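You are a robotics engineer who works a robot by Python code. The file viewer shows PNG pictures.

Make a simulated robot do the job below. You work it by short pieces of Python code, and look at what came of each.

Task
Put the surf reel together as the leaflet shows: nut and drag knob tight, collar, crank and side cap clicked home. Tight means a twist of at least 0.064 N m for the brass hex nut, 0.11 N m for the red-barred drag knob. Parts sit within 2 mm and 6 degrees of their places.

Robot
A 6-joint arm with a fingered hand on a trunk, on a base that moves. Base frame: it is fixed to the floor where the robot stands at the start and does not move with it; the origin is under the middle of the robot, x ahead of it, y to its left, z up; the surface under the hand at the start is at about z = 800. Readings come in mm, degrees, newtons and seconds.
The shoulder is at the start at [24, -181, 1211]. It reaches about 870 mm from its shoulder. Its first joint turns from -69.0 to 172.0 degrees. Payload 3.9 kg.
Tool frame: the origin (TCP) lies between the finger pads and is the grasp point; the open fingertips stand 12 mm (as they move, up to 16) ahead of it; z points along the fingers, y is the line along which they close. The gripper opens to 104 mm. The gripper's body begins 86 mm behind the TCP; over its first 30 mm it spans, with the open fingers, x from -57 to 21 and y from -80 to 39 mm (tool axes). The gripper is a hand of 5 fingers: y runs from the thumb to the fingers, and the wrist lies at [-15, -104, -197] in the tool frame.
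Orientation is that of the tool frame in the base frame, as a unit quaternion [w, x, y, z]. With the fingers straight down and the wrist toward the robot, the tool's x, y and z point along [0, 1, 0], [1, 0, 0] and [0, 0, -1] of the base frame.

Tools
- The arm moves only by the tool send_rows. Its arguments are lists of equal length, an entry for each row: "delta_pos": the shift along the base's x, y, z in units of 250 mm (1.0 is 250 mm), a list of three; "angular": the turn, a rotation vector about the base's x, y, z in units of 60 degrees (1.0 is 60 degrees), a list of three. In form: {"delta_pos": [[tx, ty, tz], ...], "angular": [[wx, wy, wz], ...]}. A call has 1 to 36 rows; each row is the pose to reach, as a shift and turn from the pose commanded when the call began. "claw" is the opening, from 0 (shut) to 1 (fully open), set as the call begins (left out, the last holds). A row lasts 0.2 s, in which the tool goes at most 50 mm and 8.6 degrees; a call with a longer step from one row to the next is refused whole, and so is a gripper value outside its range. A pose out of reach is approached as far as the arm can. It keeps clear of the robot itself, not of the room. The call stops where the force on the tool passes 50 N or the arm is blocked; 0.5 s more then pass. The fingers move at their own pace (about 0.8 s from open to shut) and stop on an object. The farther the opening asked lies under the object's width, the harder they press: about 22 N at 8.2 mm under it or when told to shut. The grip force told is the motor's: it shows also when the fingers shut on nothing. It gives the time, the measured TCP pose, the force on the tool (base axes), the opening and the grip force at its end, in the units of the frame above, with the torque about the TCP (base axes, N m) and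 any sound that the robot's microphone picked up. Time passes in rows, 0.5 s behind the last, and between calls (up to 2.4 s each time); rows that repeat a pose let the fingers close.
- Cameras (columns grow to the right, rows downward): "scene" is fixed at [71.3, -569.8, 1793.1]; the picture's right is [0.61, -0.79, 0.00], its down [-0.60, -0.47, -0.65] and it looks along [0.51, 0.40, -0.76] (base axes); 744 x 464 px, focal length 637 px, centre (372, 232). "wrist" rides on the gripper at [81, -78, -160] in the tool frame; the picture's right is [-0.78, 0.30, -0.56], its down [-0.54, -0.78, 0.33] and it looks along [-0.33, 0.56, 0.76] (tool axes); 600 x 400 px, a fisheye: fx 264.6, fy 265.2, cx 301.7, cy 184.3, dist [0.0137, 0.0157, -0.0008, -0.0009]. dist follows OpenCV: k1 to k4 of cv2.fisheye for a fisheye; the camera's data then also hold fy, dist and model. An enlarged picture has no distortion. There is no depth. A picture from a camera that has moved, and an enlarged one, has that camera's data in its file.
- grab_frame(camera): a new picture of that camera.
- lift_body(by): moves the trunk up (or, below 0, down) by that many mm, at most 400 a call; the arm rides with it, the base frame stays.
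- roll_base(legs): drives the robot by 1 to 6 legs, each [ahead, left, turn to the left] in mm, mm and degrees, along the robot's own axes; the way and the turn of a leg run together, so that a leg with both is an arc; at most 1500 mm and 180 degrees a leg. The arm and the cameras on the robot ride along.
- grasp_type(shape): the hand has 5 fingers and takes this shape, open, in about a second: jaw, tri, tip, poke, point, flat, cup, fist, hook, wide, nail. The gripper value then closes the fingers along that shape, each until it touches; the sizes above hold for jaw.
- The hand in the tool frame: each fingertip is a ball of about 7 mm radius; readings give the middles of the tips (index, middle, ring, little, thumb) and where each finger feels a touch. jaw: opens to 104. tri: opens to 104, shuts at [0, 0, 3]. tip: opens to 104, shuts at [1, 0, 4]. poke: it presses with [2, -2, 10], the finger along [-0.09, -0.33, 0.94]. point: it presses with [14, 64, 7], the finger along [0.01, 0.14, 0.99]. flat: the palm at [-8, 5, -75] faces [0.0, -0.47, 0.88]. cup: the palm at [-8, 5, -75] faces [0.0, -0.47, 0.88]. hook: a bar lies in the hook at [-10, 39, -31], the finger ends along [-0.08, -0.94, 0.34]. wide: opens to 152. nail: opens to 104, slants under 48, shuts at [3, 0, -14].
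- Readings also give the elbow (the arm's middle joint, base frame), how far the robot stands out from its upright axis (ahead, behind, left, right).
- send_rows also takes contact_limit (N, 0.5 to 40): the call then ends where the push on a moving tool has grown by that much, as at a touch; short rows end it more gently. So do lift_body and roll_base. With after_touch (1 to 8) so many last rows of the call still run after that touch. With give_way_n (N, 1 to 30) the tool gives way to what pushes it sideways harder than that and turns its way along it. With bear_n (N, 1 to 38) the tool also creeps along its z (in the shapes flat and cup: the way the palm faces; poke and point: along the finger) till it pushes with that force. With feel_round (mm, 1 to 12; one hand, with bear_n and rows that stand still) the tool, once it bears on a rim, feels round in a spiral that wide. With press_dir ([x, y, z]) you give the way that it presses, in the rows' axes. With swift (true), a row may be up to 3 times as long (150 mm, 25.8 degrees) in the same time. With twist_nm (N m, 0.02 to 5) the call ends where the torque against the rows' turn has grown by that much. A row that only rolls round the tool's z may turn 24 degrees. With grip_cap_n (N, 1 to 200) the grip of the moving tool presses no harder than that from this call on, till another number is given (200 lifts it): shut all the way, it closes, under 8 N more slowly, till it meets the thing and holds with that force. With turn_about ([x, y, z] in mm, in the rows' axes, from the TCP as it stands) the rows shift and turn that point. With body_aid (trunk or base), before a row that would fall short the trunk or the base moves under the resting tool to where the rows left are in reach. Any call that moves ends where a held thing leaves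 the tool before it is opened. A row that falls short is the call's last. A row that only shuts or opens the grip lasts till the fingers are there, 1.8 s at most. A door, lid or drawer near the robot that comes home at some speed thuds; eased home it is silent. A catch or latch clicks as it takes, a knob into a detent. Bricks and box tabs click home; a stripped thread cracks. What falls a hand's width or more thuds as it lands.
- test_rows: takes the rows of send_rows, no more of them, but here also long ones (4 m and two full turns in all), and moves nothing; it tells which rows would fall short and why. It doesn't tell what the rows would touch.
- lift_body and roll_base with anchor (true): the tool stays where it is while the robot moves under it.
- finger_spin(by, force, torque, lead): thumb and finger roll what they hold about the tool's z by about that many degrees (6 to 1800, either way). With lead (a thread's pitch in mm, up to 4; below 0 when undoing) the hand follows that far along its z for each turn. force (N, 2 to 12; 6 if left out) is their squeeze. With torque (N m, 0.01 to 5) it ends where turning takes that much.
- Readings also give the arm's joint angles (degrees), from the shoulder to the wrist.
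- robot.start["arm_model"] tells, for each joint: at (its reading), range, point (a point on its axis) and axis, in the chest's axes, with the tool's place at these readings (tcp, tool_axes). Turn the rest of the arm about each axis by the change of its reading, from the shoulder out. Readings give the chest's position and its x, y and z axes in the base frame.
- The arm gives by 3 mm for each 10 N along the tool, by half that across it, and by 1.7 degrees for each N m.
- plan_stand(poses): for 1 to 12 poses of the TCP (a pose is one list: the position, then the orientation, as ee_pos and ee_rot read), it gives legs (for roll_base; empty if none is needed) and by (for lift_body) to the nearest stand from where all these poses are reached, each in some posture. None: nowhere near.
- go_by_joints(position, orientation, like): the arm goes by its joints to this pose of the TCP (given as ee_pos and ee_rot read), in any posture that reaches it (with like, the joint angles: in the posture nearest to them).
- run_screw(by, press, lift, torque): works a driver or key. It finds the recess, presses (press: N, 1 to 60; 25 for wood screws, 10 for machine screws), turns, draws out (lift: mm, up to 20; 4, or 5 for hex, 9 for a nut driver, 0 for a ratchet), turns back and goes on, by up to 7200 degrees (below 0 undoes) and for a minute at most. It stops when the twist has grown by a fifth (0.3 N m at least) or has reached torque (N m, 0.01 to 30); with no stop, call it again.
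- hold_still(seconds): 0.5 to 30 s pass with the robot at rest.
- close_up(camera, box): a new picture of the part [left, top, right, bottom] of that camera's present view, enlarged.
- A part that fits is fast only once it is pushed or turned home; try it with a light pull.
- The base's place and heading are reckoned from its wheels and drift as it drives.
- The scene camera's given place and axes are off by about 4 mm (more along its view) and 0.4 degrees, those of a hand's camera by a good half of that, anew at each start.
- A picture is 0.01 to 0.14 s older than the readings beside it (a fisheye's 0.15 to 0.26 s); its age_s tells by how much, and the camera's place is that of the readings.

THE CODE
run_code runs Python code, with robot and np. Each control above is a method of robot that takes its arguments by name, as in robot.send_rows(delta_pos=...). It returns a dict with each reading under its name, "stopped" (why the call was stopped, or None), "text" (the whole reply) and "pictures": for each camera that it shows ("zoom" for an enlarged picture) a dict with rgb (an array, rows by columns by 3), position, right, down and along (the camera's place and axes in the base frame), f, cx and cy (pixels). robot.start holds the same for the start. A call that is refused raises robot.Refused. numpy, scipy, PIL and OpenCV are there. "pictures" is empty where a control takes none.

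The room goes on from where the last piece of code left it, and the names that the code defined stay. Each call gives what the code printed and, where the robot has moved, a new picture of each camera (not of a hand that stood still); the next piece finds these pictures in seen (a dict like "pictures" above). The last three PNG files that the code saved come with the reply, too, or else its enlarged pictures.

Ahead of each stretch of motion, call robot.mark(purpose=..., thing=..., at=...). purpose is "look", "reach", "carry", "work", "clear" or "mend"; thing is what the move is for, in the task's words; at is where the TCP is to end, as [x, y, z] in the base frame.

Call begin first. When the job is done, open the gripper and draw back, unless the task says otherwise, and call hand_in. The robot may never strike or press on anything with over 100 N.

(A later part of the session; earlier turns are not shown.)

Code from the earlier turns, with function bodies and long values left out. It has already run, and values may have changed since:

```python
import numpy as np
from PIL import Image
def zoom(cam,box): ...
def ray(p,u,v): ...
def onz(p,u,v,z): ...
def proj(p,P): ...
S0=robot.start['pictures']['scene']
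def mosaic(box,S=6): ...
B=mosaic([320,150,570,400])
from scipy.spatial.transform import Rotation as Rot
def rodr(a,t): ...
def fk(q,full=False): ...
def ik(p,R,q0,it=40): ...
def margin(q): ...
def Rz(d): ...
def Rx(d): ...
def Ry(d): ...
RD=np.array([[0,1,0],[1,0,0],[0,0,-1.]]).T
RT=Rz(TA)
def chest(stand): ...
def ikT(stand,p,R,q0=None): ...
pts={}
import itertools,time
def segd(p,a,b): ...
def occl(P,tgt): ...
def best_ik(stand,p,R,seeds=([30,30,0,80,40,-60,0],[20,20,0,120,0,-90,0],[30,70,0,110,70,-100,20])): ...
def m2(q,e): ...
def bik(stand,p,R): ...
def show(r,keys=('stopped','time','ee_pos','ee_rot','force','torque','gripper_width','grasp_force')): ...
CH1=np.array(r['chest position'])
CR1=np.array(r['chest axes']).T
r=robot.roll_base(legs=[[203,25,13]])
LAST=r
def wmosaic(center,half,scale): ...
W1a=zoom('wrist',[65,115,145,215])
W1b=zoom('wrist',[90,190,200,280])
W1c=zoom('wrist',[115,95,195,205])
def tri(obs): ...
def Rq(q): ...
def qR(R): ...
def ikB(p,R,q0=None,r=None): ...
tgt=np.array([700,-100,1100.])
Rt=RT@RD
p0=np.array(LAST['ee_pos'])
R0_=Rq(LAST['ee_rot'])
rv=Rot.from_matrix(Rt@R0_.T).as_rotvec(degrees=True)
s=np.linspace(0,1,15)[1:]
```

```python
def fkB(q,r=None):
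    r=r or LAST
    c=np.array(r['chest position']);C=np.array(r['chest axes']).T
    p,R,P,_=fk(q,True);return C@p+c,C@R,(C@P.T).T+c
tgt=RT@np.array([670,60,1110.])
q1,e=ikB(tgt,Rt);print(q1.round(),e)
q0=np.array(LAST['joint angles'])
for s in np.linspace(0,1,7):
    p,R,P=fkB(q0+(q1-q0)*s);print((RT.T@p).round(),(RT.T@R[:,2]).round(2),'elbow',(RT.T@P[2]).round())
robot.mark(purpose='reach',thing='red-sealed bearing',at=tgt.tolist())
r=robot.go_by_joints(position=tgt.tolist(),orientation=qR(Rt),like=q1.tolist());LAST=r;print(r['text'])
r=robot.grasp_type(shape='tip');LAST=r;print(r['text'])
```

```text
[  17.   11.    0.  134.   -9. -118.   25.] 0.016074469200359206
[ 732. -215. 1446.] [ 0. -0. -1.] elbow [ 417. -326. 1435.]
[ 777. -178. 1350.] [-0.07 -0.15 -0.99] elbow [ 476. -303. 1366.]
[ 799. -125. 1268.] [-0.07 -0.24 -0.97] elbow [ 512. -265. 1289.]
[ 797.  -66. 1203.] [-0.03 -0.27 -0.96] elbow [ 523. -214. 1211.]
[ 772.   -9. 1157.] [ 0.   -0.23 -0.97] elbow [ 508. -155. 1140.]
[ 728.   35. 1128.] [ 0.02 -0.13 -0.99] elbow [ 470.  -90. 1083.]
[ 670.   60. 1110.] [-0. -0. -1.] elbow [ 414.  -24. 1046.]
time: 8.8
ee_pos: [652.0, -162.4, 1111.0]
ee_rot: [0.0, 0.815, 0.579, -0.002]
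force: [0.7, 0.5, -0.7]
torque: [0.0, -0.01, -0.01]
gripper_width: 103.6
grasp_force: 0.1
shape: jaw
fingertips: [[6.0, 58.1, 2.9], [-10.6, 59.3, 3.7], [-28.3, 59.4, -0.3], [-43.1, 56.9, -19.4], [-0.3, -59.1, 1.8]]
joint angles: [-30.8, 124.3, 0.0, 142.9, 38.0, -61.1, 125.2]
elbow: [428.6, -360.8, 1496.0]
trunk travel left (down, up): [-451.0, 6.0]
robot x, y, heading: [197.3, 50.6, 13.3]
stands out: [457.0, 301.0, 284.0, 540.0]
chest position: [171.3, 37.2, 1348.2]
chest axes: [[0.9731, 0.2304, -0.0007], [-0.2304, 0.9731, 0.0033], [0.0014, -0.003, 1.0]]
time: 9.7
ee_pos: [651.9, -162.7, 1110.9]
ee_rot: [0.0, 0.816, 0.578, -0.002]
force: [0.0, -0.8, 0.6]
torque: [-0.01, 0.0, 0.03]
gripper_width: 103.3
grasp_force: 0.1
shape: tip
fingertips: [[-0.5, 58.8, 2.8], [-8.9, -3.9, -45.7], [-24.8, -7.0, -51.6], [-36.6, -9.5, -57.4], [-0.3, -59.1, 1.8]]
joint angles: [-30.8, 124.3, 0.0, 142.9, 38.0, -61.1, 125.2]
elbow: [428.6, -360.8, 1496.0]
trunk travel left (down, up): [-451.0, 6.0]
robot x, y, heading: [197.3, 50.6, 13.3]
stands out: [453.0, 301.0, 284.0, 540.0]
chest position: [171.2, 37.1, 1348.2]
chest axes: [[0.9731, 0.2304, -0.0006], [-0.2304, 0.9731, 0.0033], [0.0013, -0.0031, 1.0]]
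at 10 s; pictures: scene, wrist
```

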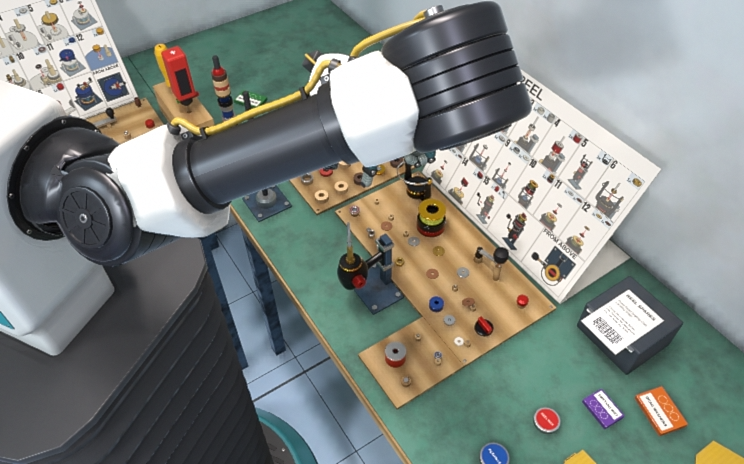

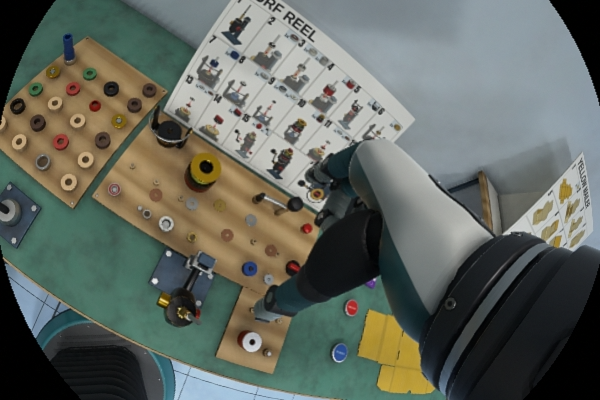

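```python
W2a=zoom('wrist',[145,240,235,335]); W2b=zoom('wrist',[95,155,205,250]); W2c=zoom('wrist',[145,100,245,215]); W2d=zoom('wrist',[215,180,320,290]); W2e=zoom('wrist',[210,290,300,380])
Image.fromarray(np.vstack([np.hstack([W2a['rgb'],W2b['rgb'],W2c['rgb']]),np.hstack([W2d['rgb'],W2e['rgb'],W2e['rgb']*0])])).save('w2.png')
CH0=CH1-[0,0,135];CR0=CR1
def bik2(stand,p,R):
    best=None
    for q0 in ([-20,125,0,125,38,-61,125],[20,125,0,80,60,-40,100]):
        q,e,P=ikT(stand,p,R,q0)
        m=m2(q,e) if (q[1]>90 or e>1) else -40
        if best is None or m>best[0]:best=(m,q,P)
        if m>0:break
    return best
print(RT.T@[197.3,50.6,0])
for st in [(170,112,32.4,135),(170,112,50,135),(170,112,65,135),(170,112,80,135),(170,112,65,0),(170,112,80,0),(170,112,90,0),(130,112,80,0),(130,150,70,0)]:
    for yaw in (0,30,60):
        R=Rz(yaw)@RD
        print(st,yaw,[round(bik2(st,p,R)[0]) for p in ([596,77,1085],[596,77,1030],[596,77,950],pts['rotor'],pts['bear'],pts['spool'],pts['cap'],pts['hub'],pts['collar'])])
```

```text
[169.88119468 112.37450642   0.        ]
(170, 112, 32.4, 135) 0 [-8, -2, -4, -36, -34, -22, -40, -27, -27]
(170, 112, 32.4, 135) 30 [-6, 1, -2, -40, -26, -40, -40, -40, -40]
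(170, 112, 32.4, 135) 60 [-84, -40, 4, -67, -58, -25, -40, -35, -40]
(170, 112, 50, 135) 0 [-73, -40, -5, -29, -23, -17, -40, -23, -40]
(170, 112, 50, 135) 30 [-192, -165, -84, -40, -24, -31, -40, -40, -40]
(170, 112, 50, 135) 60 [-216, -192, -193, -40, -31, -40, -52, -31, -130]
(170, 112, 65, 135) 0 [-138, -149, -77, -25, -23, -12, -40, -40, -40]
(170, 112, 65, 135) 30 [-189, -176, -137, -40, -24, -40, -40, -66, -40]
(170, 112, 65, 135) 60 [-341, -346, -240, -40, -24, -40, -40, -40, -51]
(170, 112, 80, 135) 0 [-123, -136, -103, -40, -23, -133, -424, -241, -40]
(170, 112, 80, 135) 30 [-234, -153, -133, -40, -40, -283, -607, -474, -40]
(170, 112, 80, 135) 60 [-296, -334, -409, -40, -40, -441, -639, -428, -40]
(170, 112, 65, 0) 0 [-99, -108, -138, 10, 6, -188, -440, -255, -210]
(170, 112, 65, 0) 30 [-126, -151, -189, -40, 4, -190, -538, -345, -436]
(170, 112, 65, 0) 60 [-235, -257, -341, 4, -97, -314, -436, -337, -457]
(170, 112, 80, 0) 0 [-117, -121, -123, -209, -123, -307, -463, -449, -40]
(170, 112, 80, 0) 30 [-157, -141, -234, -300, -208, -424, -507, -451, -89]
(170, 112, 80, 0) 60 [-214, -167, -296, -323, -352, -468, -624, -562, -245]
(170, 112, 90, 0) 0 [-113, -119, -166, -219, -159, -369, -288, -334, -40]
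(170, 112, 90, 0) 30 [-113, -118, -133, -387, -318, -459, -307, -612, -40]
(170, 112, 90, 0) 60 [-154, -136, -288, -496, -449, -526, -534, -528, -108]
(130, 112, 80, 0) 0 [-146, -151, -160, -229, -157, -339, -545, -480, -158]
(130, 112, 80, 0) 30 [-184, -207, -300, -381, -220, -399, -600, -555, -220]
(130, 112, 80, 0) 60 [-277, -185, -368, -197, -397, -463, -651, -579, -127]
(130, 150, 70, 0) 0 [-151, -181, -163, -103, -73, -254, -555, -410, -226]
(130, 150, 70, 0) 30 [-170, -209, -247, -180, -260, -276, -610, -503, -501]
(130, 150, 70, 0) 60 [-294, -310, -397, -83, -229, -440, -619, -452, -508]
at 10 s; pictures: w2.png
```

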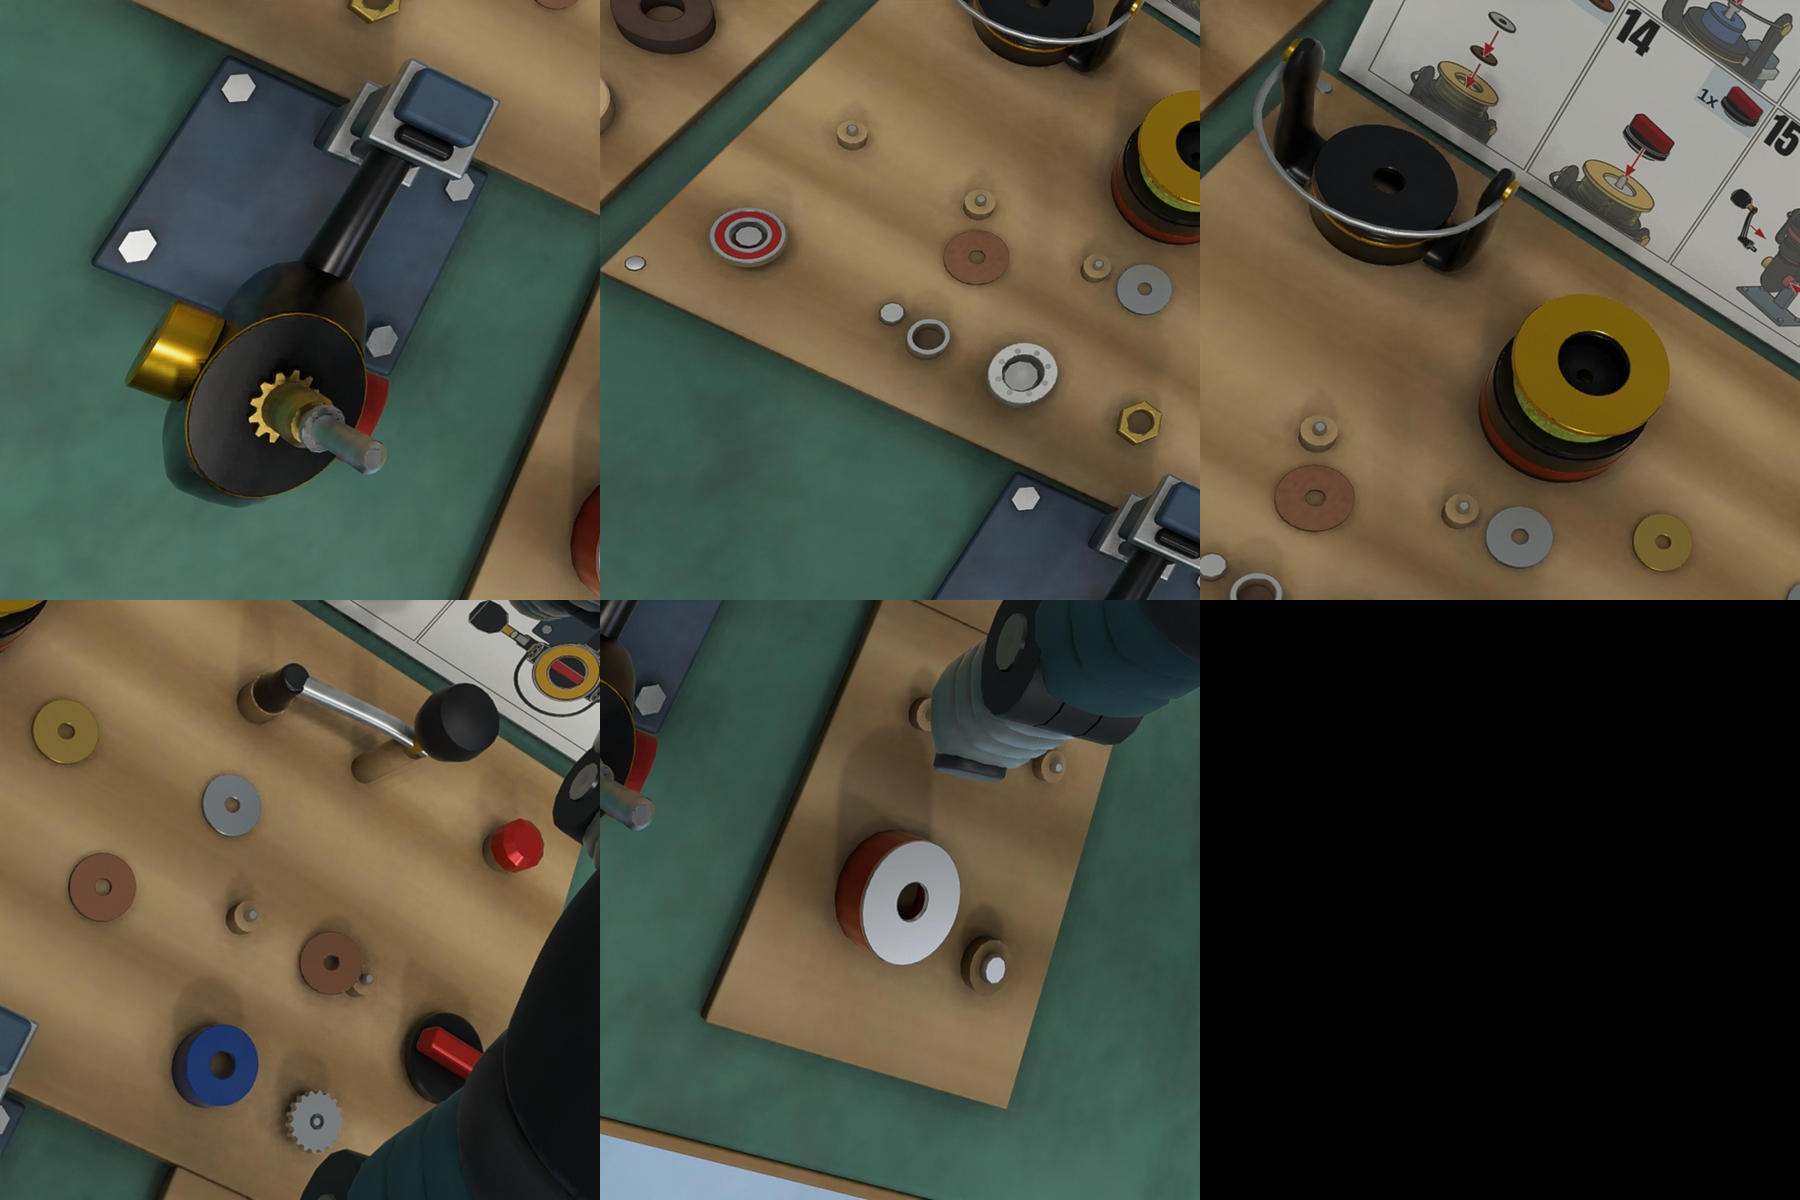

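```python
OBS=dict(shaft=[(W1a,88,346),(W2a,373,458)],bear=[(W1a,318,160),(W2b,148,236)],sleeve=[(W1a,367,260),(W2b,328,337)],pin=[(W1a,362,242),(W2b,292,313)],clutch=[(W1a,402,310),(W2b,422,371)],w1=[(W1a,439,243),(W2b,376,257)],w2=[(W1a,527,317),(W2b,544,289)],w4=[(W1a,560,438),(W2d,103,286)],nut=[(W1a,450,380),(W2b,540,422)],
   w3=[(W1b,363,34),(W2d,66,131)],w5=[(W1b,415,105),(W2d,232,204)],w6=[(W1b,403,193),(W2d,331,363)],
   collar=[(W1b,116,344),(W2e,312,301)],blue=[(W1b,307,190),(W2d,223,465)],gear=[(W1b,331,244),(W2d,317,521)],cap=[(W1b,545,204),(W2d,520,243)],
   rotor=[(W1c,273,183),(W2c,188,180)],spool=[(W1c,286,307),(W2c,394,364)],hub=[(W1c,426,480),(W2d,295,77)])
for n,ob in OBS.items():
    X,e=tri(ob);print(n,X.round(1),(RT.T@X).round(1),e)
# rod on the left
print('rod foot',RT.T@onz(S0,266,200,810)); 
for z in (1000,1050,1100): print(RT.T@onz(S0,246,93,z))
q0=np.array(LAST['joint angles'])
for T in ([710,240,1090.],[720,200,1120.]):
    tgt=RT@np.array(T)
    q1,e=ikB(tgt,Rt);print(q1.round(),e,margin(q1))
    for s in np.linspace(0,1,9):
        p,R,P=fkB(q0+(q1-q0)*s);print((RT.T@p).round(),(RT.T@R[:,2]).round(2),'elbow',(RT.T@P[2]).round())
```

```text
shaft [ 575.5 -118.6 1021.2] [ 582.6   76.2 1021.2] [1.55, 1.55]
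bear [741.6  10.5 820.4] [697.3 252.6 820.4] [1.7, 1.7]
sleeve [715.8 -54.2 818.1] [694.1 183.  818.1] [1.99, 1.99]
pin [724.4 -39.8 810. ] [697.6 199.4 810. ] [1.49, 1.49]
clutch [707.6 -89.6 817. ] [697.9 146.8 817. ] [1.31, 1.31]
w1 [754.5 -62.1 808.5] [733.3 188.2 808.5] [1.58, 1.58]
w2 [ 755.1 -130.   808.6] [756.1 124.2 808.6] [1.58, 1.58]
w4 [ 711.  -204.6  810. ] [738.8  39.3 810. ] [1.35, 1.35]
nut [ 694.4 -139.1  814.8] [701.7  95.7 814.8] [1.76, 1.76]
w3 [ 764.3 -183.1  809.5] [782.1  77.  809.5] [1.38, 1.38]
w5 [ 749.  -249.2  810.6] [789.3   9.6 810.6] [1.31, 1.31]
w6 [ 694.3 -294.5  813.8] [752.4 -51.1 813.8] [1.25, 1.25]
collar [ 522.4 -255.5  835.4] [577.3 -70.5 835.4] [1.46, 1.46]
blue [ 653.8 -251.4  822.5] [700.1 -23.6 822.5] [1.63, 1.63]
gear [ 637.6 -290.   820.5] [697.4 -65.4 820.5] [1.29, 1.29]
cap [ 751.9 -373.1  825.1] [ 832.6 -106.6  825.1] [1.41, 1.41]
rotor [874.  -55.5 828.2] [844.  233.6 828.2] [1.12, 1.12]
spool [ 807.3 -134.3  861.3] [806.8 137.2 861.3] [1.41, 1.41]
hub [ 792.5 -256.1  841.8] [832.7  17.4 841.8] [1.04, 1.04]
rod foot [574.79541091 387.64320647 810.        ]
[ 614.32755587  501.03663649 1000.        ]
[ 591.60003477  436.97549096 1050.        ]
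[ 568.87251368  372.91434543 1100.        ]
[ 31. -20.   0. 101. -39. -97.  21.] 7.760489631981405e-05 3.2529066694732514
[ 668.   63. 1113.] [ 0.   -0.01 -1.  ] elbow [ 527. -202. 1495.]
[ 733.   45. 1155.] [ 0.19  0.09 -0.98] elbow [ 502. -270. 1423.]
[ 781.   10. 1180.] [ 0.36  0.12 -0.93] elbow [ 477. -301. 1332.]
[ 810.  -26. 1179.] [ 0.45  0.09 -0.89] elbow [ 457. -291. 1235.]
[ 822.  -42. 1152.] [ 0.47  0.04 -0.88] elbow [ 443. -241. 1147.]
[ 818.  -22. 1111.] [ 0.4   0.01 -0.92] elbow [ 434. -158. 1083.]
[ 800.   39. 1076.] [ 0.28  0.01 -0.96] elbow [ 423.  -54. 1051.]
[ 765.  132. 1065.] [ 0.13  0.01 -0.99] elbow [ 405.   57. 1057.]
[ 710.  240. 1090.] [ 0.  0. -1.] elbow [ 374.  157. 1097.]
[  33.  -13.    0.  106.  -33. -104.   18.] 0.014598747665191853 9.730940953218184
[ 668.   63. 1113.] [ 0.   -0.01 -1.  ] elbow [ 527. -202. 1495.]
[ 730.   45. 1158.] [ 0.2   0.07 -0.98] elbow [ 502. -268. 1428.]
[ 775.   10. 1187.] [ 0.36  0.08 -0.93] elbow [ 479. -300. 1342.]
[ 803.  -25. 1193.] [ 0.45  0.06 -0.89] elbow [ 462. -293. 1249.]
[ 815.  -43. 1175.] [ 0.46  0.01 -0.89] elbow [ 453. -248. 1163.]
[ 813.  -30. 1142.] [ 0.4  -0.02 -0.92] elbow [ 448. -171. 1098.]
[ 798.   21. 1112.] [ 0.28 -0.01 -0.96] elbow [ 443.  -73. 1064.]
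[ 769.  102. 1101.] [ 0.14  0.   -0.99] elbow [ 432.   35. 1064.]
[ 720.  200. 1120.] [ 0. -0. -1.] elbow [ 407.  136. 1096.]
at 10 s; pictures: none, as the robot has not moved
```

```python
import os
print(sorted(os.listdir('.')))
A1=mosaic([270,0,560,230],S=4); Image.fromarray(A1['rgb']).save('a1.png')
```

```text
['.link', '.mark', '.new', '.shown', 'board.png', 'leaf.png', 'leafa.png', 'leafb.png', 'now.json', 'pics', 'printed.txt', 'w0.png', 'w1.png', 'w2.png']
at 10 s; pictures: a1.png
```

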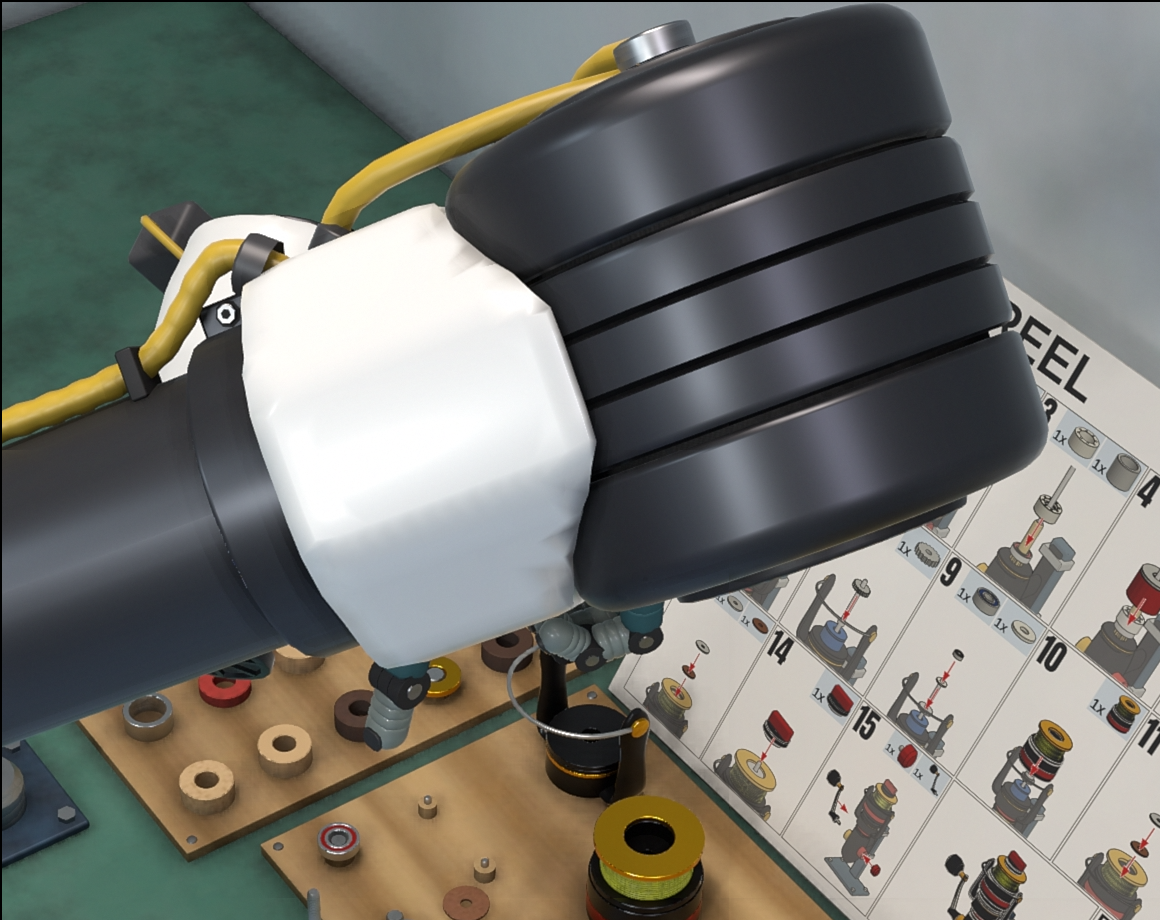

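```python
PP={n:RT.T@tri(ob)[0] for n,ob in OBS.items()}
PP['white']=np.array([689,-105,810.]);PP['bb']=np.array([642,-107,813.]);PP['knob']=np.array([738,-111,832.])
def cap_pts(a,b,r,n=6):
    a=np.array(a,float);b=np.array(b,float);return [np.r_[a+(b-a)*s,r] for s in np.linspace(0,1,n)]
def hand_spheres(w=30):
    S=[]
    S+=cap_pts((-15,-104,-197),(-15,-50,-125),40,4)+[np.array([-15,-104,-197,60.])]
    S+=cap_pts((81,-78,-160),(10,-70,-150),18,3)+[np.array([85,-85,-170,26.])]
    for x in (-38,2): S+=cap_pts((x,-35,-110),(x,20,-70),22,4)
    S+=cap_pts((-36,-5,-55),(-12,-4,-46),12,2)+cap_pts((-45,25,-40),(-10,28,-32),12,3)
    S+=cap_pts((0,-50,-90),(0,-w/2-20,-35),16,3)+cap_pts((3,35,-65),(2,w/2+22,-30),11,3)
    return np.array(S)
def body_spheres(q,pT,RTool,r=None,w=30):
    _,_,P=fkB(q,r);P=(RT.T@P.T).T
    H=hand_spheres(w);H=np.c_[(RTool@H[:,:3].T).T+pT,H[:,3]]
    A=np.array(cap_pts(P[1],P[2],45,5)+[np.r_[P[2],65]]+cap_pts(P[2],P[4],42,12))
    return np.vstack([H,A])
SH=np.array([583,76.])
def obstacles(stage):
    O={'shaft':cap_pts((*SH,940),(*SH,1019),5,9),'body':cap_pts((*SH,860),(*SH,915),30,4),'post':cap_pts((SH[0]+68,SH[1],810),(SH[0]+68,SH[1],950),18,9),'rod':cap_pts((560,388,810),(560,388,1090),7,25)}
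    if stage>=5: O['rotor']=cap_pts((SH[0],SH[1]+36,960),(SH[0],SH[1]+36,1015),8,5)+cap_pts((SH[0],SH[1]-36,960),(SH[0],SH[1]-36,1015),8,5)+[np.r_[SH[0]-45*np.cos(a),SH[1]+40*np.sin(a),1005,3] for a in np.linspace(-1.5,1.5,9)]
    if stage>=10: O['spool']=cap_pts((*SH,985),(*SH,1000),30,3)
    return {k:np.array(v) for k,v in O.items()}
def clearance(S,O):
    best=(1e9,None)
    for k,o in O.items():
        d=np.linalg.norm(S[:,None,:3]-o[None,:,:3],axis=2)-S[:,None,3]-o[None,:,3]
        if d.min()<best[0]:best=(d.min(),k,int(np.unravel_index(d.argmin(),d.shape)[0]))
    return best
def evalpose(pT,RTool,stage,r=None,q0=None):
    q,e=ikB(RT@pT,RT@RTool,q0,r)
    if e>1: return -99,-99,q,None
    c=clearance(body_spheres(q,pT,RTool,r),obstacles(stage))
    return margin(q),c[0],q,c
yaws=list(range(-120,151,15))
print('yaw     ',' '.join('%7d'%y for y in yaws))
def seed(y): return [25,10,0,100,0,-80,-y*0.8]
for n,stg in dict(bear=2,sleeve=3,clutch=3,collar=4,rotor=4,nut=6,blue=7,gear=8,white=9,bb=9,spool=9,w1=11,w2=11,w3=11,w4=11,w5=11,w6=11,knob=14,hub=15,cap=15).items():
    out=[]
    for y in yaws:
        m,c,q,_=evalpose(PP[n],Rz(y)@RD,stg,q0=seed(y));out.append('%3d/%3d'%(m,c))
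    print('%-8s'%n,' '.join(out))
for z in (950,1030,1060,1085):
    print('%-8s'%z,' '.join('%7d'%evalpose(np.r_[SH,z],Rz(y)@RD,0,q0=seed(y))[0] for y in yaws))
```

```text
yaw         -120    -105     -90     -75     -60     -45     -30     -15       0      15      30      45      60      75      90     105     120     135     150
bear     -99/-99 -99/-99 -99/-99   7/ 36   6/ 22   6/ 22   6/ 37   6/ 50   8/ 39  10/ 49  13/ 43  17/ 18  20/  0  23/-15  26/-20  27/ -9  26/ 14  19/ 39 -99/-99
sleeve   -99/-99  13/ 50  12/ 47  11/ 39  10/ 33  10/ 33  10/ 36  12/ 36  14/ 27  17/  2  20/-15  25/-41  29/-25  32/-13  34/ -5  30/ -4  22/ -5  17/  6  16/ 37
clutch    13/ 19  12/ 21  15/ 12  13/  5  13/  2  13/  5  14/  7  16/  3  18/ -7  21/-29  26/-38  30/-35  34/-27  37/-15  38/-13  29/ -2  21/ 12  15/ 15  12/ 25
collar   -10/ -4  -3/-20   4/-15  13/  5  22/  8  31/ -3  29/ 16  27/ 47  26/ 78  23/ 88  20/ 83  18/ 79  18/ 73  20/ 69  27/ 68  36/ 68  42/ 59  28/ 54  14/ 52
rotor    -99/-99 -99/-99 -99/-99 -99/-99 -99/-99 -99/-99 -99/-99  17/ 73  20/ 46  22/ 29  25/ 19  28/ 23  24/ 55 -99/-99 -99/-99 -99/-99 -99/-99 -99/-99 -99/-99
nut        7/-16   9/-25  13/-26  18/-23  18/-21  18/-26  20/-37  22/-52  25/-49  29/-45  34/-33  38/-20  43/-18  45/-18  39/  8  30/ 12  21/ 12  14/  8   9/  3
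blue       1/-19   5/-31  11/-37  18/-40  26/-44  33/-36  36/-36  40/-15  44/  4  43/-19  43/ -1  44/ 29  48/ 59  53/ 55  45/ 49  33/ 45  21/ 45  11/ 45   5/ 36
gear       1/ -1   5/-10  11/-15  18/-15  26/-13  35/-15  43/  0  45/ 12  44/  1  43/ 12  44/ 40  45/ 71  49/ 94  54/ 89  48/ 84  34/ 82  22/ 84  12/ 76   5/ 69
white      3/ 27   7/ 19  13/ 16  21/ 12  29/  6  38/ 17  48/ 27  45/ 27  42/ 29  39/ 51  38/ 80  40/111  44/128  51/122  50/119  36/119  23/116  14/108   7/103
bb        -1/ 24   3/ 12  10/ -6  18/-14  27/ -3  37/ 19  40/  7  37/  9  33/ 33  30/ 64  28/ 94  28/125  31/121  37/117  45/116  45/115  31/107  19/102   9/100
spool    -99/-99 -99/-99 -99/-99  21/ 62  21/ 31  21/ 12  23/ -1  24/ -4  27/ -9  30/ -8  34/ -7  38/  7  41/ 20  42/ 33  36/ 49  23/ 88 -99/-99 -99/-99 -99/-99
w1       -99/-99 -99/-99 -99/-99  13/ 57  13/ 48  13/ 37  14/ 24  15/  8  17/-14  20/-35  23/-47  27/-56  30/-42  33/-37  34/-24  34/ -6  30/ 14 -99/-99 -99/-99
w2       -99/-99 -99/-99  13/ 32  19/  8  19/ -5  20/-17  21/-32  23/-38  25/-55  28/-47  32/-37  36/-15  39/ -8  41/-15  40/  6  33/ 23 -99/-99 -99/-99 -99/-99
w3       -99/-99 -99/-99  11/ 34  24/ -8  25/-27  25/-37  27/-51  29/-46  32/-34  36/-13  40/  2  43/-12  46/  0  47/ 27  40/ 54  26/ 67 -99/-99 -99/-99 -99/-99
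w4        14/ 14  14/-12  18/-28  23/-38  26/-48  27/-56  29/-50  32/-40  35/-16  39/-16  44/-15  48/ -4  51/ 17  49/ 46  40/ 47  30/ 42  22/ 38  19/ 32 -99/-99
w5       -99/-99 -99/-99  26/  0  29/-23  31/-31  33/-32  35/-24  38/ -2  41/ 20  45/  2  49/  7  52/ 31  54/ 60  48/ 90  38/100 -99/-99 -99/-99 -99/-99 -99/-99
w6        13/ 13  14/ -6  18/-15  24/-16  31/ -8  39/  4  42/ 20  45/ 14  49/ 12  54/ 31  55/ 46  57/ 69  62/ 99  52/109  40/105  28/ 99  22/ 96 -99/-99 -99/-99
knob       6/ 40   9/ 34  14/ 33  21/ 36  29/ 44  37/ 45  47/ 58  50/ 57  48/ 62  46/ 70  46/ 92  48/120  54/152  55/148  41/143  28/140  18/140  15/134 -99/-99
hub      -99/-99 -99/-99 -99/-99  31/ 20  33/  0  34/ -9  36/ -7  39/  6  42/ 29  46/ 52  50/ 50  52/ 61  53/ 83  44/105 -99/-99 -99/-99 -99/-99 -99/-99 -99/-99
cap      -99/-99 -99/-99  20/ 54  36/ 38  41/ 45  47/ 62  50/ 83  53/107  57/100  60/107  63/127  58/153  44/171 -99/-99 -99/-99 -99/-99 -99/-99 -99/-99 -99/-99
950          -25     -17      -8       2       3       2       3       5      11      10       8       7       8      10      14      18      21       7      -6
1030         -35     -26     -16      -6       1       0       0       2       4       0      -2      -2       0     -99       6      11      16       8      -6
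1060         -38     -29     -19      -9       0       0      -1       1       2      -1      -5      -6     -99     -99     -99       9      14       9      -6
1085         -41     -31     -22     -11      -2       0      -1       1       1      -3      -7      -8     -99     -99     -99       8      13       9      -6
at 10 s; pictures: none, as the robot has not moved
```

```python
def fakestand(X,Y,h,dz=0):
    c=np.array([X,Y,0])+Rz(h)@np.array([-29.9,-5.8,1348+dz]);C=Rz(h)@CR1
    return {'chest position':RT@c,'chest axes':(RT@C).T}
STG=dict(bear=2,sleeve=3,clutch=3,rotor=4,nut=6,blue=7,spool=9,w1=11,w2=11,w3=11,w4=11,w5=11,hub=15,cap=15,collar=4)
_ob={s:obstacles(s) for s in range(16)}
obstacles0=obstacles
obstacles=lambda s:_ob[s]
def evalstand(st,yl=range(-90,136,15)):
    r=fakestand(*st);out={}
    for n,stg in STG.items():
        b=(-99,0,0,0)
        for y in (yl if n not in('hub','cap','collar') else (15,45,75)):
            m,c,q,_=evalpose(PP[n],Rz(y)@RD,stg,r,seed(y))
            if m>-99: m=min(m,(q[3]-12)*.5)
            s=min(m*5,c)
            if s>b[0]:b=(s,y,m,c)
        out[n]=b
    top=[[round(evalpose(np.r_[SH,z],Rz(y)@RD,0,r,seed(y))[0]) for y in (-30,0,30,60,90,120)] for z in (1035,1085)]
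    return out,top
t=time.time()
for st in itertools.product([110,140],[-20,50,112,170],[24,34,44]):
    o,top=evalstand(st)
    print(st,' '.join('%s:%d@%d'%(n,b[0],b[1]) for n,b in o.items()),top)
print(time.time()-t)
```

```text
(110, -20, 24) bear:-99@0 sleeve:20@0 clutch:3@-15 rotor:-99@0 nut:-18@60 blue:59@60 spool:-99@0 w1:-99@0 w2:-15@30 w3:-4@15 w4:32@75 w5:30@45 hub:-99@0 cap:45@15 collar:88@15 [[-15, -14, -5, 8, 1, -10], [-17, -16, -7, 2, -6, -15]]
(110, -20, 34) bear:32@30 sleeve:36@-15 clutch:7@-30 rotor:-99@0 nut:12@105 blue:59@60 spool:39@45 w1:-11@60 w2:-5@45 w3:2@30 w4:47@90 w5:60@60 hub:55@15 cap:95@15 collar:88@15 [[-4, -2, 8, 11, 8, -3], [-5, -3, 7, 2, 2, -7]]
(110, -20, 44) bear:49@15 sleeve:36@-30 clutch:7@-30 rotor:-99@0 nut:12@105 blue:59@60 spool:51@60 w1:-1@-15 w2:-1@45 w3:27@75 w4:47@90 w5:77@75 hub:61@45 cap:107@15 collar:88@15 [[8, 12, 14, 11, 17, 14], [3, 7, 4, 8, 14, 12]]
(110, 50, 24) bear:35@30 sleeve:32@-15 clutch:7@-30 rotor:-99@0 nut:8@90 blue:59@60 spool:36@30 w1:-10@0 w2:-8@60 w3:2@30 w4:46@75 w5:31@45 hub:47@15 cap:53@15 collar:88@15 [[-8, -4, 8, 9, 3, -10], [-9, -5, 6, 0, -2, -14]]
(110, 50, 34) bear:50@-15 sleeve:36@-30 clutch:7@-30 rotor:-99@0 nut:12@105 blue:59@60 spool:49@60 w1:24@-30 w2:0@-45 w3:2@30 w4:47@90 w5:60@60 hub:61@45 cap:99@15 collar:88@15 [[4, 10, 12, 12, 19, 5], [4, 8, 3, 8, 16, 3]]
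(110, 50, 44) bear:50@-15 sleeve:36@-30 clutch:12@120 rotor:-99@0 nut:12@105 blue:59@60 spool:52@75 w1:37@-45 w2:7@-60 w3:27@75 w4:47@90 w5:84@75 hub:61@45 cap:107@15 collar:88@15 [[3, 9, 4, -99, -99, 24], [-4, -1, -1, -99, -99, 22]]
(110, 112, 24) bear:48@30 sleeve:36@-30 clutch:7@-30 rotor:-99@0 nut:12@105 blue:59@60 spool:34@45 w1:31@-30 w2:0@-45 w3:-5@30 w4:46@75 w5:31@45 hub:41@15 cap:40@15 collar:88@15 [[2, 9, 13, 15, 13, -5], [1, 8, 3, 11, 10, -7]]
(110, 112, 34) bear:50@-15 sleeve:36@-30 clutch:12@120 rotor:-99@0 nut:12@105 blue:59@60 spool:35@60 w1:46@-45 w2:16@-60 w3:20@75 w4:47@90 w5:60@60 hub:61@45 cap:92@15 collar:88@15 [[8, 11, 5, 8, 17, 19], [0, 1, 1, -99, 15, 18]]
(110, 112, 44) bear:50@-15 sleeve:43@-90 clutch:30@135 rotor:39@30 nut:12@105 blue:59@60 spool:51@75 w1:51@-60 w2:22@-75 w3:27@75 w4:47@90 w5:74@75 hub:61@45 cap:107@15 collar:43@15 [[-3, 2, -99, -99, -99, -99], [-12, -4, -99, -99, -99, -99]]
(110, 170, 24) bear:51@30 sleeve:36@-30 clutch:7@-30 rotor:-99@0 nut:12@105 blue:59@60 spool:29@60 w1:42@-45 w2:4@-45 w3:-11@30 w4:46@75 w5:31@45 hub:33@15 cap:-99@0 collar:88@15 [[12, 13, 9, 13, 24, 3], [4, 3, 5, 10, 21, 1]]
(110, 170, 34) bear:50@-15 sleeve:39@-75 clutch:12@120 rotor:-99@0 nut:12@105 blue:59@60 spool:47@75 w1:54@-60 w2:15@-75 w3:0@60 w4:47@90 w5:60@60 hub:61@45 cap:73@15 collar:88@15 [[2, 4, -99, -99, -99, 29], [-7, -1, -99, -99, -99, 27]]
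(110, 170, 44) bear:50@-15 sleeve:47@-90 clutch:23@135 rotor:55@0 nut:12@105 blue:59@60 spool:49@75 w1:57@-75 w2:29@-90 w3:27@75 w4:47@90 w5:60@60 hub:61@45 cap:102@15 collar:-99@0 [[-4, -99, -99, -99, -99, -99], [-99, -99, -99, -99, -99, -99]]
(140, -20, 24) bear:15@45 sleeve:7@0 clutch:7@-30 rotor:-99@0 nut:12@105 blue:59@60 spool:36@30 w1:-27@45 w2:-4@45 w3:2@30 w4:46@75 w5:60@60 hub:55@15 cap:93@15 collar:88@15 [[-21, -21, -12, 2, -2, -13], [-24, -24, -14, 0, -9, -18]]
(140, -20, 34) bear:33@15 sleeve:36@-15 clutch:7@-30 rotor:-99@0 nut:12@105 blue:59@60 spool:51@60 w1:0@-15 w2:-6@45 w3:27@75 w4:47@90 w5:79@75 hub:61@45 cap:107@45 collar:88@15 [[-10, -9, 1, 9, 5, -5], [-12, -11, 0, -1, -1, -8]]
(140, -20, 44) bear:50@-15 sleeve:36@-30 clutch:12@120 rotor:-99@0 nut:12@105 blue:59@60 spool:52@75 w1:12@-30 w2:6@90 w3:56@90 w4:47@90 w5:90@75 hub:85@75 cap:135@45 collar:88@15 [[2, 4, 10, 7, 12, 16], [1, 3, 3, 3, 8, 14]]
(140, 50, 24) bear:22@30 sleeve:25@0 clutch:7@-30 rotor:-99@0 nut:12@105 blue:59@60 spool:51@60 w1:7@-15 w2:-8@60 w3:2@30 w4:47@90 w5:60@60 hub:61@45 cap:99@15 collar:88@15 [[-14, -11, 2, 6, 1, -11], [-16, -13, 1, -3, -4, -14]]
(140, 50, 34) bear:49@15 sleeve:36@-30 clutch:12@120 rotor:-99@0 nut:12@105 blue:59@60 spool:52@75 w1:21@-30 w2:6@90 w3:27@75 w4:47@90 w5:90@75 hub:61@45 cap:107@15 collar:88@15 [[-2, 3, 8, 7, 13, 7], [-3, 2, 1, 3, 10, 5]]
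(140, 50, 44) bear:50@-15 sleeve:39@-75 clutch:30@135 rotor:34@30 nut:12@105 blue:59@60 spool:66@90 w1:32@-60 w2:33@105 w3:56@90 w4:47@90 w5:90@75 hub:93@75 cap:128@45 collar:88@15 [[6, 8, 0, -99, -99, 18], [-2, 0, -5, -99, -99, 16]]
(140, 112, 24) bear:44@30 sleeve:36@-15 clutch:12@120 rotor:-99@0 nut:12@105 blue:59@60 spool:34@60 w1:33@-30 w2:2@-60 w3:27@75 w4:47@90 w5:60@60 hub:61@45 cap:95@15 collar:88@15 [[-4, 3, 9, 9, 14, -3], [-5, 2, 0, 6, 12, -5]]
(140, 112, 34) bear:50@-15 sleeve:39@-75 clutch:30@135 rotor:26@30 nut:12@105 blue:59@60 spool:42@75 w1:43@-60 w2:21@-75 w3:41@90 w4:47@90 w5:88@75 hub:61@45 cap:107@15 collar:88@15 [[10, 7, 1, -99, 11, 22], [2, 1, -4, -99, -99, 19]]
(140, 112, 44) bear:50@-15 sleeve:47@-90 clutch:25@135 rotor:44@-15 nut:12@105 blue:59@60 spool:59@90 w1:53@-75 w2:32@105 w3:56@90 w4:47@90 w5:90@75 hub:86@75 cap:110@45 collar:27@15 [[-1, -1, -99, -99, -99, -99], [-11, -6, -99, -99, -99, -99]]
(140, 170, 24) bear:51@30 sleeve:39@-75 clutch:12@120 rotor:-99@0 nut:12@105 blue:59@60 spool:51@75 w1:54@-45 w2:15@-60 w3:27@75 w4:47@90 w5:60@60 hub:61@45 cap:81@15 collar:88@15 [[9, 8, 3, 7, 17, 7], [5, 1, -1, -99, 14, 6]]
(140, 170, 34) bear:50@-15 sleeve:47@-90 clutch:17@135 rotor:58@0 nut:12@105 blue:59@60 spool:57@90 w1:56@-60 w2:33@105 w3:27@75 w4:47@90 w5:71@75 hub:61@45 cap:107@15 collar:69@75 [[3, 0, -99, -99, -99, 23], [-7, -5, -99, -99, -99, -99]]
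(140, 170, 44) bear:50@-15 sleeve:47@-90 clutch:21@135 rotor:58@-30 nut:12@105 blue:59@60 spool:58@90 w1:62@-90 w2:38@120 w3:56@90 w4:47@90 w5:90@75 hub:64@75 cap:107@15 collar:-99@0 [[-6, -99, -99, -99, -99, -99], [-17, -99, -99, -99, -99, -99]]
21.83536124229431
at 10 s; pictures: none, as the robot has not moved
```

```python
t=time.time()
for st in itertools.product([125,135,145],[95,112,130],[30,33,36]):
    r=fakestand(*st)
    top=[[round(evalpose(np.r_[SH,z],Rz(y)@RD,0,r,seed(y))[0]) for y in (-30,-15,0,15,30)] for z in (1035,1085)]
    ro=[evalpose(PP['rotor']+[0,0,-8],Rz(y)@RD,4,r,seed(y)) for y in (0,15,30)]
    oth=[evalpose(PP[n],Rz(y)@RD,STG[n],r,seed(y)) for n,y in (('clutch',135),('w2',-75),('w2',105),('w3',90))]
    print(st,top,'rotor q4',[round(x[2][3]) if x[0]>-99 else None for x in ro],[(round(x[0]),round(x[1])) for x in oth])
```

```text
(125, 95, 30) [[4, 6, 11, 11, 8], [3, 5, 6, 3, 2]] rotor q4 [None, None, None] [(-99, -99), (-99, -99), (-99, -99), (-99, -99)]
(125, 95, 33) [[8, 11, 12, 8, 5], [5, 5, 3, 1, 1]] rotor q4 [None, None, None] [(-99, -99), (-99, -99), (-99, -99), (-99, -99)]
(125, 95, 36) [[9, 11, 10, 6, 3], [1, 2, 1, 1, -2]] rotor q4 [None, None, None] [(-99, -99), (-99, -99), (-99, -99), (-99, -99)]
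(125, 112, 30) [[7, 10, 12, 9, 6], [6, 6, 4, 2, 2]] rotor q4 [None, None, None] [(-99, -99), (-99, -99), (-99, -99), (-99, -99)]
(125, 112, 33) [[10, 12, 10, 6, 4], [2, 3, 1, 1, -1]] rotor q4 [None, None, None] [(-99, -99), (-99, -99), (-99, -99), (-99, -99)]
(125, 112, 36) [[7, 9, 8, 4, 1], [-1, -1, -1, -1, -4]] rotor q4 [None, None, None] [(-99, -99), (7, 36), (-99, -99), (-99, -99)]
(125, 130, 30) [[11, 13, 10, 7, 4], [3, 3, 2, 2, 0]] rotor q4 [None, None, None] [(-99, -99), (-99, -99), (-99, -99), (-99, -99)]
(125, 130, 33) [[8, 10, 8, 4, 2], [0, 0, 0, 0, -3]] rotor q4 [None, None, None] [(-99, -99), (2, 36), (-99, -99), (-99, -99)]
(125, 130, 36) [[5, 7, 5, 1, -99], [-4, -3, -2, -4, -99]] rotor q4 [None, 9, None] [(22, 31), (20, 28), (-99, -99), (-99, -99)]
(135, 95, 30) [[2, 4, 9, 9, 7], [1, 3, 7, 2, 1]] rotor q4 [None, None, None] [(-99, -99), (-99, -99), (-99, -99), (-99, -99)]
(135, 95, 33) [[6, 8, 11, 7, 4], [5, 6, 4, 1, 0]] rotor q4 [None, None, None] [(-99, -99), (-99, -99), (-99, -99), (-99, -99)]
(135, 95, 36) [[10, 12, 9, 4, 2], [2, 3, 1, 0, -3]] rotor q4 [None, None, None] [(23, 31), (9, 35), (-99, -99), (26, 56)]
(135, 112, 30) [[5, 8, 11, 7, 5], [4, 7, 4, 1, 1]] rotor q4 [None, None, None] [(-99, -99), (-99, -99), (-99, -99), (-99, -99)]
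(135, 112, 33) [[9, 13, 9, 5, 2], [3, 3, 1, 0, -3]] rotor q4 [None, None, None] [(18, 31), (4, 36), (-99, -99), (-99, -99)]
(135, 112, 36) [[8, 10, 6, 2, 0], [-1, 0, -1, -2, -6]] rotor q4 [None, 15, 15] [(20, 30), (21, 24), (-99, -99), (27, 56)]
(135, 130, 30) [[9, 13, 9, 5, 3], [4, 4, 2, 1, -2]] rotor q4 [None, None, None] [(-99, -99), (2, 36), (-99, -99), (-99, -99)]
(135, 130, 33) [[9, 11, 6, 3, 0], [0, 1, -1, -2, -5]] rotor q4 [None, 8, None] [(22, 31), (19, 28), (-99, -99), (-99, -99)]
(135, 130, 36) [[5, 8, 4, 0, -99], [-4, -3, -2, -5, -99]] rotor q4 [17, 27, 28] [(19, 25), (26, 20), (18, 33), (27, 56)]
(145, 95, 30) [[-1, 1, 7, 8, 5], [-2, 1, 6, 2, 0]] rotor q4 [None, None, None] [(-99, -99), (-99, -99), (-99, -99), (-99, -99)]
(145, 95, 33) [[3, 6, 10, 6, 3], [3, 5, 4, 1, -2]] rotor q4 [None, None, None] [(22, 31), (5, 36), (-99, -99), (29, 56)]
(145, 95, 36) [[8, 10, 7, 3, 0], [3, 4, 1, -1, -5]] rotor q4 [None, 18, 21] [(20, 27), (21, 21), (32, 33), (39, 56)]
(145, 112, 30) [[3, 6, 10, 6, 3], [2, 5, 4, 1, -1]] rotor q4 [None, None, None] [(16, 31), (2, 36), (-99, -99), (-99, -99)]
(145, 112, 33) [[7, 10, 7, 3, 1], [4, 4, 2, 0, -4]] rotor q4 [None, 14, 13] [(20, 29), (20, 25), (18, 33), (30, 56)]
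(145, 112, 36) [[8, 10, 5, 1, -2], [0, 1, -1, -3, -7]] rotor q4 [18, 28, 30] [(18, 23), (24, 16), (34, 33), (39, 56)]
(145, 130, 30) [[7, 10, 7, 4, 1], [5, 5, 2, 0, -3]] rotor q4 [None, 7, None] [(21, 31), (18, 29), (-99, -99), (-99, -99)]
(145, 130, 33) [[10, 10, 5, 1, -1], [1, 1, -1, -3, -6]] rotor q4 [16, 26, 28] [(18, 24), (23, 20), (24, 33), (31, 55)]
(145, 130, 36) [[6, 8, 3, -1, -99], [-3, -2, -3, -7, -99]] rotor q4 [27, 34, 36] [(17, 19), (26, 14), (35, 31), (39, 53)]
at 10 s; pictures: none, as the robot has not moved
```

```python
print('screw R',RT.T@tri([(W1c,307,204),(W2c,311,188)])[0]);print('armtop L',RT.T@tri([(W1c,246,92),(W2c,106,42)])[0])
print('screw L',RT.T@onz(W2c,93,50,864))
print('redboss',RT.T@tri([(W1a,209,497),(W1a,209,497)][:1]+[(W2a,385,405)])[0])
for st in [(170,112,32.4),(148,110,33),(140,100,32),(130,95,32)]:
    r=fakestand(*st);print(st)
    for beta in (15,30,45,60):
        R=Ry(-beta)@Rz(90)@RD
        a=evalpose(np.array([844,234,864.]),R,4,r,seed(90));a2=evalpose(np.array([844,234,1095.]),R,4,r,seed(90))
        print('  beta',beta,R[:,2].round(2),'pick',round(a[0]),round(a[1]),'q4',round(a[2][3]),[ (round(x[0]),round(x[2][1])) for x in [evalpose(np.r_[SH,z],R,0,r,seed(90)) for z in (1090,1040,990)]])
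    for phi in (30,45,60):
        R=Rx(-90)@Rz(phi)@RD; a=evalpose(np.array([583,76+40,885.]),R,10,r,[20,-10,0,60,60,-80,0]);print('  crank',phi,round(a[0]),round(a[1]),a[2].round())
    for phi in (0,-30,-60,-90):
        R=Rx(90)@Rz(phi)@RD; a=evalpose(np.array([583,76-38,885.]),R,10,r,[0,30,0,110,-60,-60,-60]);print('  cap',phi,round(a[0]),round(a[1]),a[2].round())
```

```text
screw R [843.64053052 193.59316476 870.38943504]
armtop L [843.63352293 268.6825718  875.80015058]
screw L [845.69994431 273.47900446 864.        ]
redboss [587.01193717  45.67018933 891.57972398]
(170, 112, 32.4)
  beta 15 [ 0.26  0.   -0.97] pick 32 47 q4 44 [(-99, 62), (-99, 63), (3, 52)]
  beta 30 [ 0.5   0.   -0.87] pick 30 1 q4 62 [(-99, 54), (-6, 57), (0, 34)]
  beta 45 [ 0.71  0.   -0.71] pick 28 -31 q4 68 [(-13, 37), (-7, 23), (0, 17)]
  beta 60 [ 0.87  0.   -0.5 ] pick 26 -31 q4 69 [(-13, 9), (-5, 6), (3, 5)]
  crank 30 3 29 [ 12. -20.   0.  50. -90. -94.   3.]
  crank 45 2 18 [ 14. -21.   0.  52. -82. -96. -12.]
  crank 60 3 10 [  17.  -20.    0.   52.  -72. -100.  -25.]
  cap 0 -16 33 [ -28.   38.    0.   78. -180.  -47.  -57.]
  cap -30 -28 31 [ -35.   47.    0.   94. -192.  -24.  -17.]
  cap -60 -87 28 [ -38.   51.    0.  109. -251.  -19.   68.]
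  cap -90 -89 27 [ -33.   55.    0.  106. -253.  -40.   99.]
(148, 110, 33)
  beta 15 [ 0.26  0.   -0.97] pick 16 70 q4 18 [(-99, 64), (-99, 62), (6, 53)]
  beta 30 [ 0.5   0.   -0.87] pick 32 11 q4 53 [(-99, 70), (-2, 68), (3, 39)]
  beta 45 [ 0.71  0.   -0.71] pick 29 -25 q4 62 [(-9, 56), (-4, 31), (2, 22)]
  beta 60 [ 0.87  0.   -0.5 ] pick 27 -30 q4 64 [(-9, 18), (-2, 13), (5, 10)]
  crank 30 5 29 [ 16. -18.   0.  46. -88. -94.   4.]
  crank 45 5 18 [ 18. -18.   0.  48. -79. -96. -11.]
  crank 60 5 10 [  21.  -18.    0.   48.  -69. -100.  -24.]
  cap 0 -17 33 [ -26.   39.    0.   75. -181.  -47.  -55.]
  cap -30 -31 31 [ -33.   47.    0.   92. -195.  -24.  -13.]
  cap -60 -86 28 [ -35.   51.    0.  106. -250.  -21.   68.]
  cap -90 -89 27 [ -29.   54.    0.  103. -253.  -43.   99.]
(140, 100, 32)
  beta 15 [ 0.26  0.   -0.97] pick -99 -99 q4 8 [(-99, 83), (3, 56), (9, 42)]
  beta 30 [ 0.5   0.   -0.87] pick 30 21 q4 46 [(-99, 65), (-2, 42), (4, 31)]
  beta 45 [ 0.71  0.   -0.71] pick 28 -19 q4 57 [(-9, 32), (-3, 22), (4, 17)]
  beta 60 [ 0.87  0.   -0.5 ] pick 26 -30 q4 59 [(-8, 11), (-1, 8), (6, 7)]
  crank 30 4 29 [ 20. -19.   0.  41. -88. -95.   6.]
  crank 45 4 18 [ 21. -19.   0.  43. -79. -96.  -9.]
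  crank 60 5 10 [ 25. -18.   0.  42. -69. -99. -22.]
  cap 0 -21 33 [ -23.   37.    0.   76. -185.  -45.  -52.]
  cap -30 -42 31 [ -30.   45.    0.   94. -206.  -22.   -4.]
  cap -60 -96 28 [ -31.   47.    0.  106. -260.  -25.   75.]
  cap -90 -95 27 [ -25.   50.    0.  102. -259.  -47.  102.]
(130, 95, 32)
  beta 15 [ 0.26  0.   -0.97] pick -99 -99 q4 8 [(2, 67), (5, 51), (10, 39)]
  beta 30 [ 0.5   0.   -0.87] pick 30 31 q4 38 [(-4, 57), (0, 39), (6, 29)]
  beta 45 [ 0.71  0.   -0.71] pick 28 -15 q4 52 [(-7, 30), (-2, 22), (5, 17)]
  beta 60 [ 0.87  0.   -0.5 ] pick 26 -29 q4 55 [(-7, 11), (0, 9), (8, 7)]
  crank 30 5 29 [ 22. -18.   0.  37. -87. -95.   7.]
  crank 45 5 18 [ 24. -18.   0.  39. -77. -96.  -8.]
  crank 60 5 10 [ 28. -18.   0.  37. -68. -99. -21.]
  cap 0 -23 33 [ -21.   37.    0.   75. -187.  -44.  -51.]
  cap -30 -47 31 [ -28.   44.    0.   94. -211.  -22.    1.]
  cap -60 -99 28 [ -29.   46.    0.  105. -263.  -27.   77.]
  cap -90 -97 27 [ -22.   49.    0.  101. -261.  -49.  103.]
at 10 s; pictures: none, as the robot has not moved
```

```python
T=np.array([705,215,1100.]);Rw=Rz(15)@RD
q0=np.array(LAST['joint angles'])
q1,e=ikB(RT@T,RT@Rw);print(q1.round(),e,margin(q1))
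mc=[]
for s in np.linspace(0,1,21):
    q=q0+(q1-q0)*s;p,R,P=fkB(q);mc.append(round(clearance(body_spheres(q,RT.T@p,RT.T@R,w=104),obstacles(2))[0]))
print(mc)
if margin(q1)>5 and min(mc)>25:
    robot.mark(purpose='reach',thing='red-sealed bearing',at=(RT@T).tolist())
    r=robot.go_by_joints(position=(RT@T).tolist(),orientation=qR(RT@Rw),like=q1.tolist());LAST=r;print(r['text'])
```

```text
[  29.  -14.    0.  110.  -24. -102.    7.] 0.0020794641350695905 9.319755107517372
[109, 124, 140, 156, 170, 182, 191, 198, 200, 199, 195, 187, 176, 162, 147, 130, 110, 99, 102, 118, 139]
Traceback (most recent call last):
  File "code22", line 10, in <module>
    r=robot.go_by_joints(position=(RT@T).tolist(),orientation=qR(RT@Rw),like=q1.tolist());LAST=r;print(r['text'])
Refused: it found no way there; nothing moved
at 10 s; pictures: scene, wrist
```

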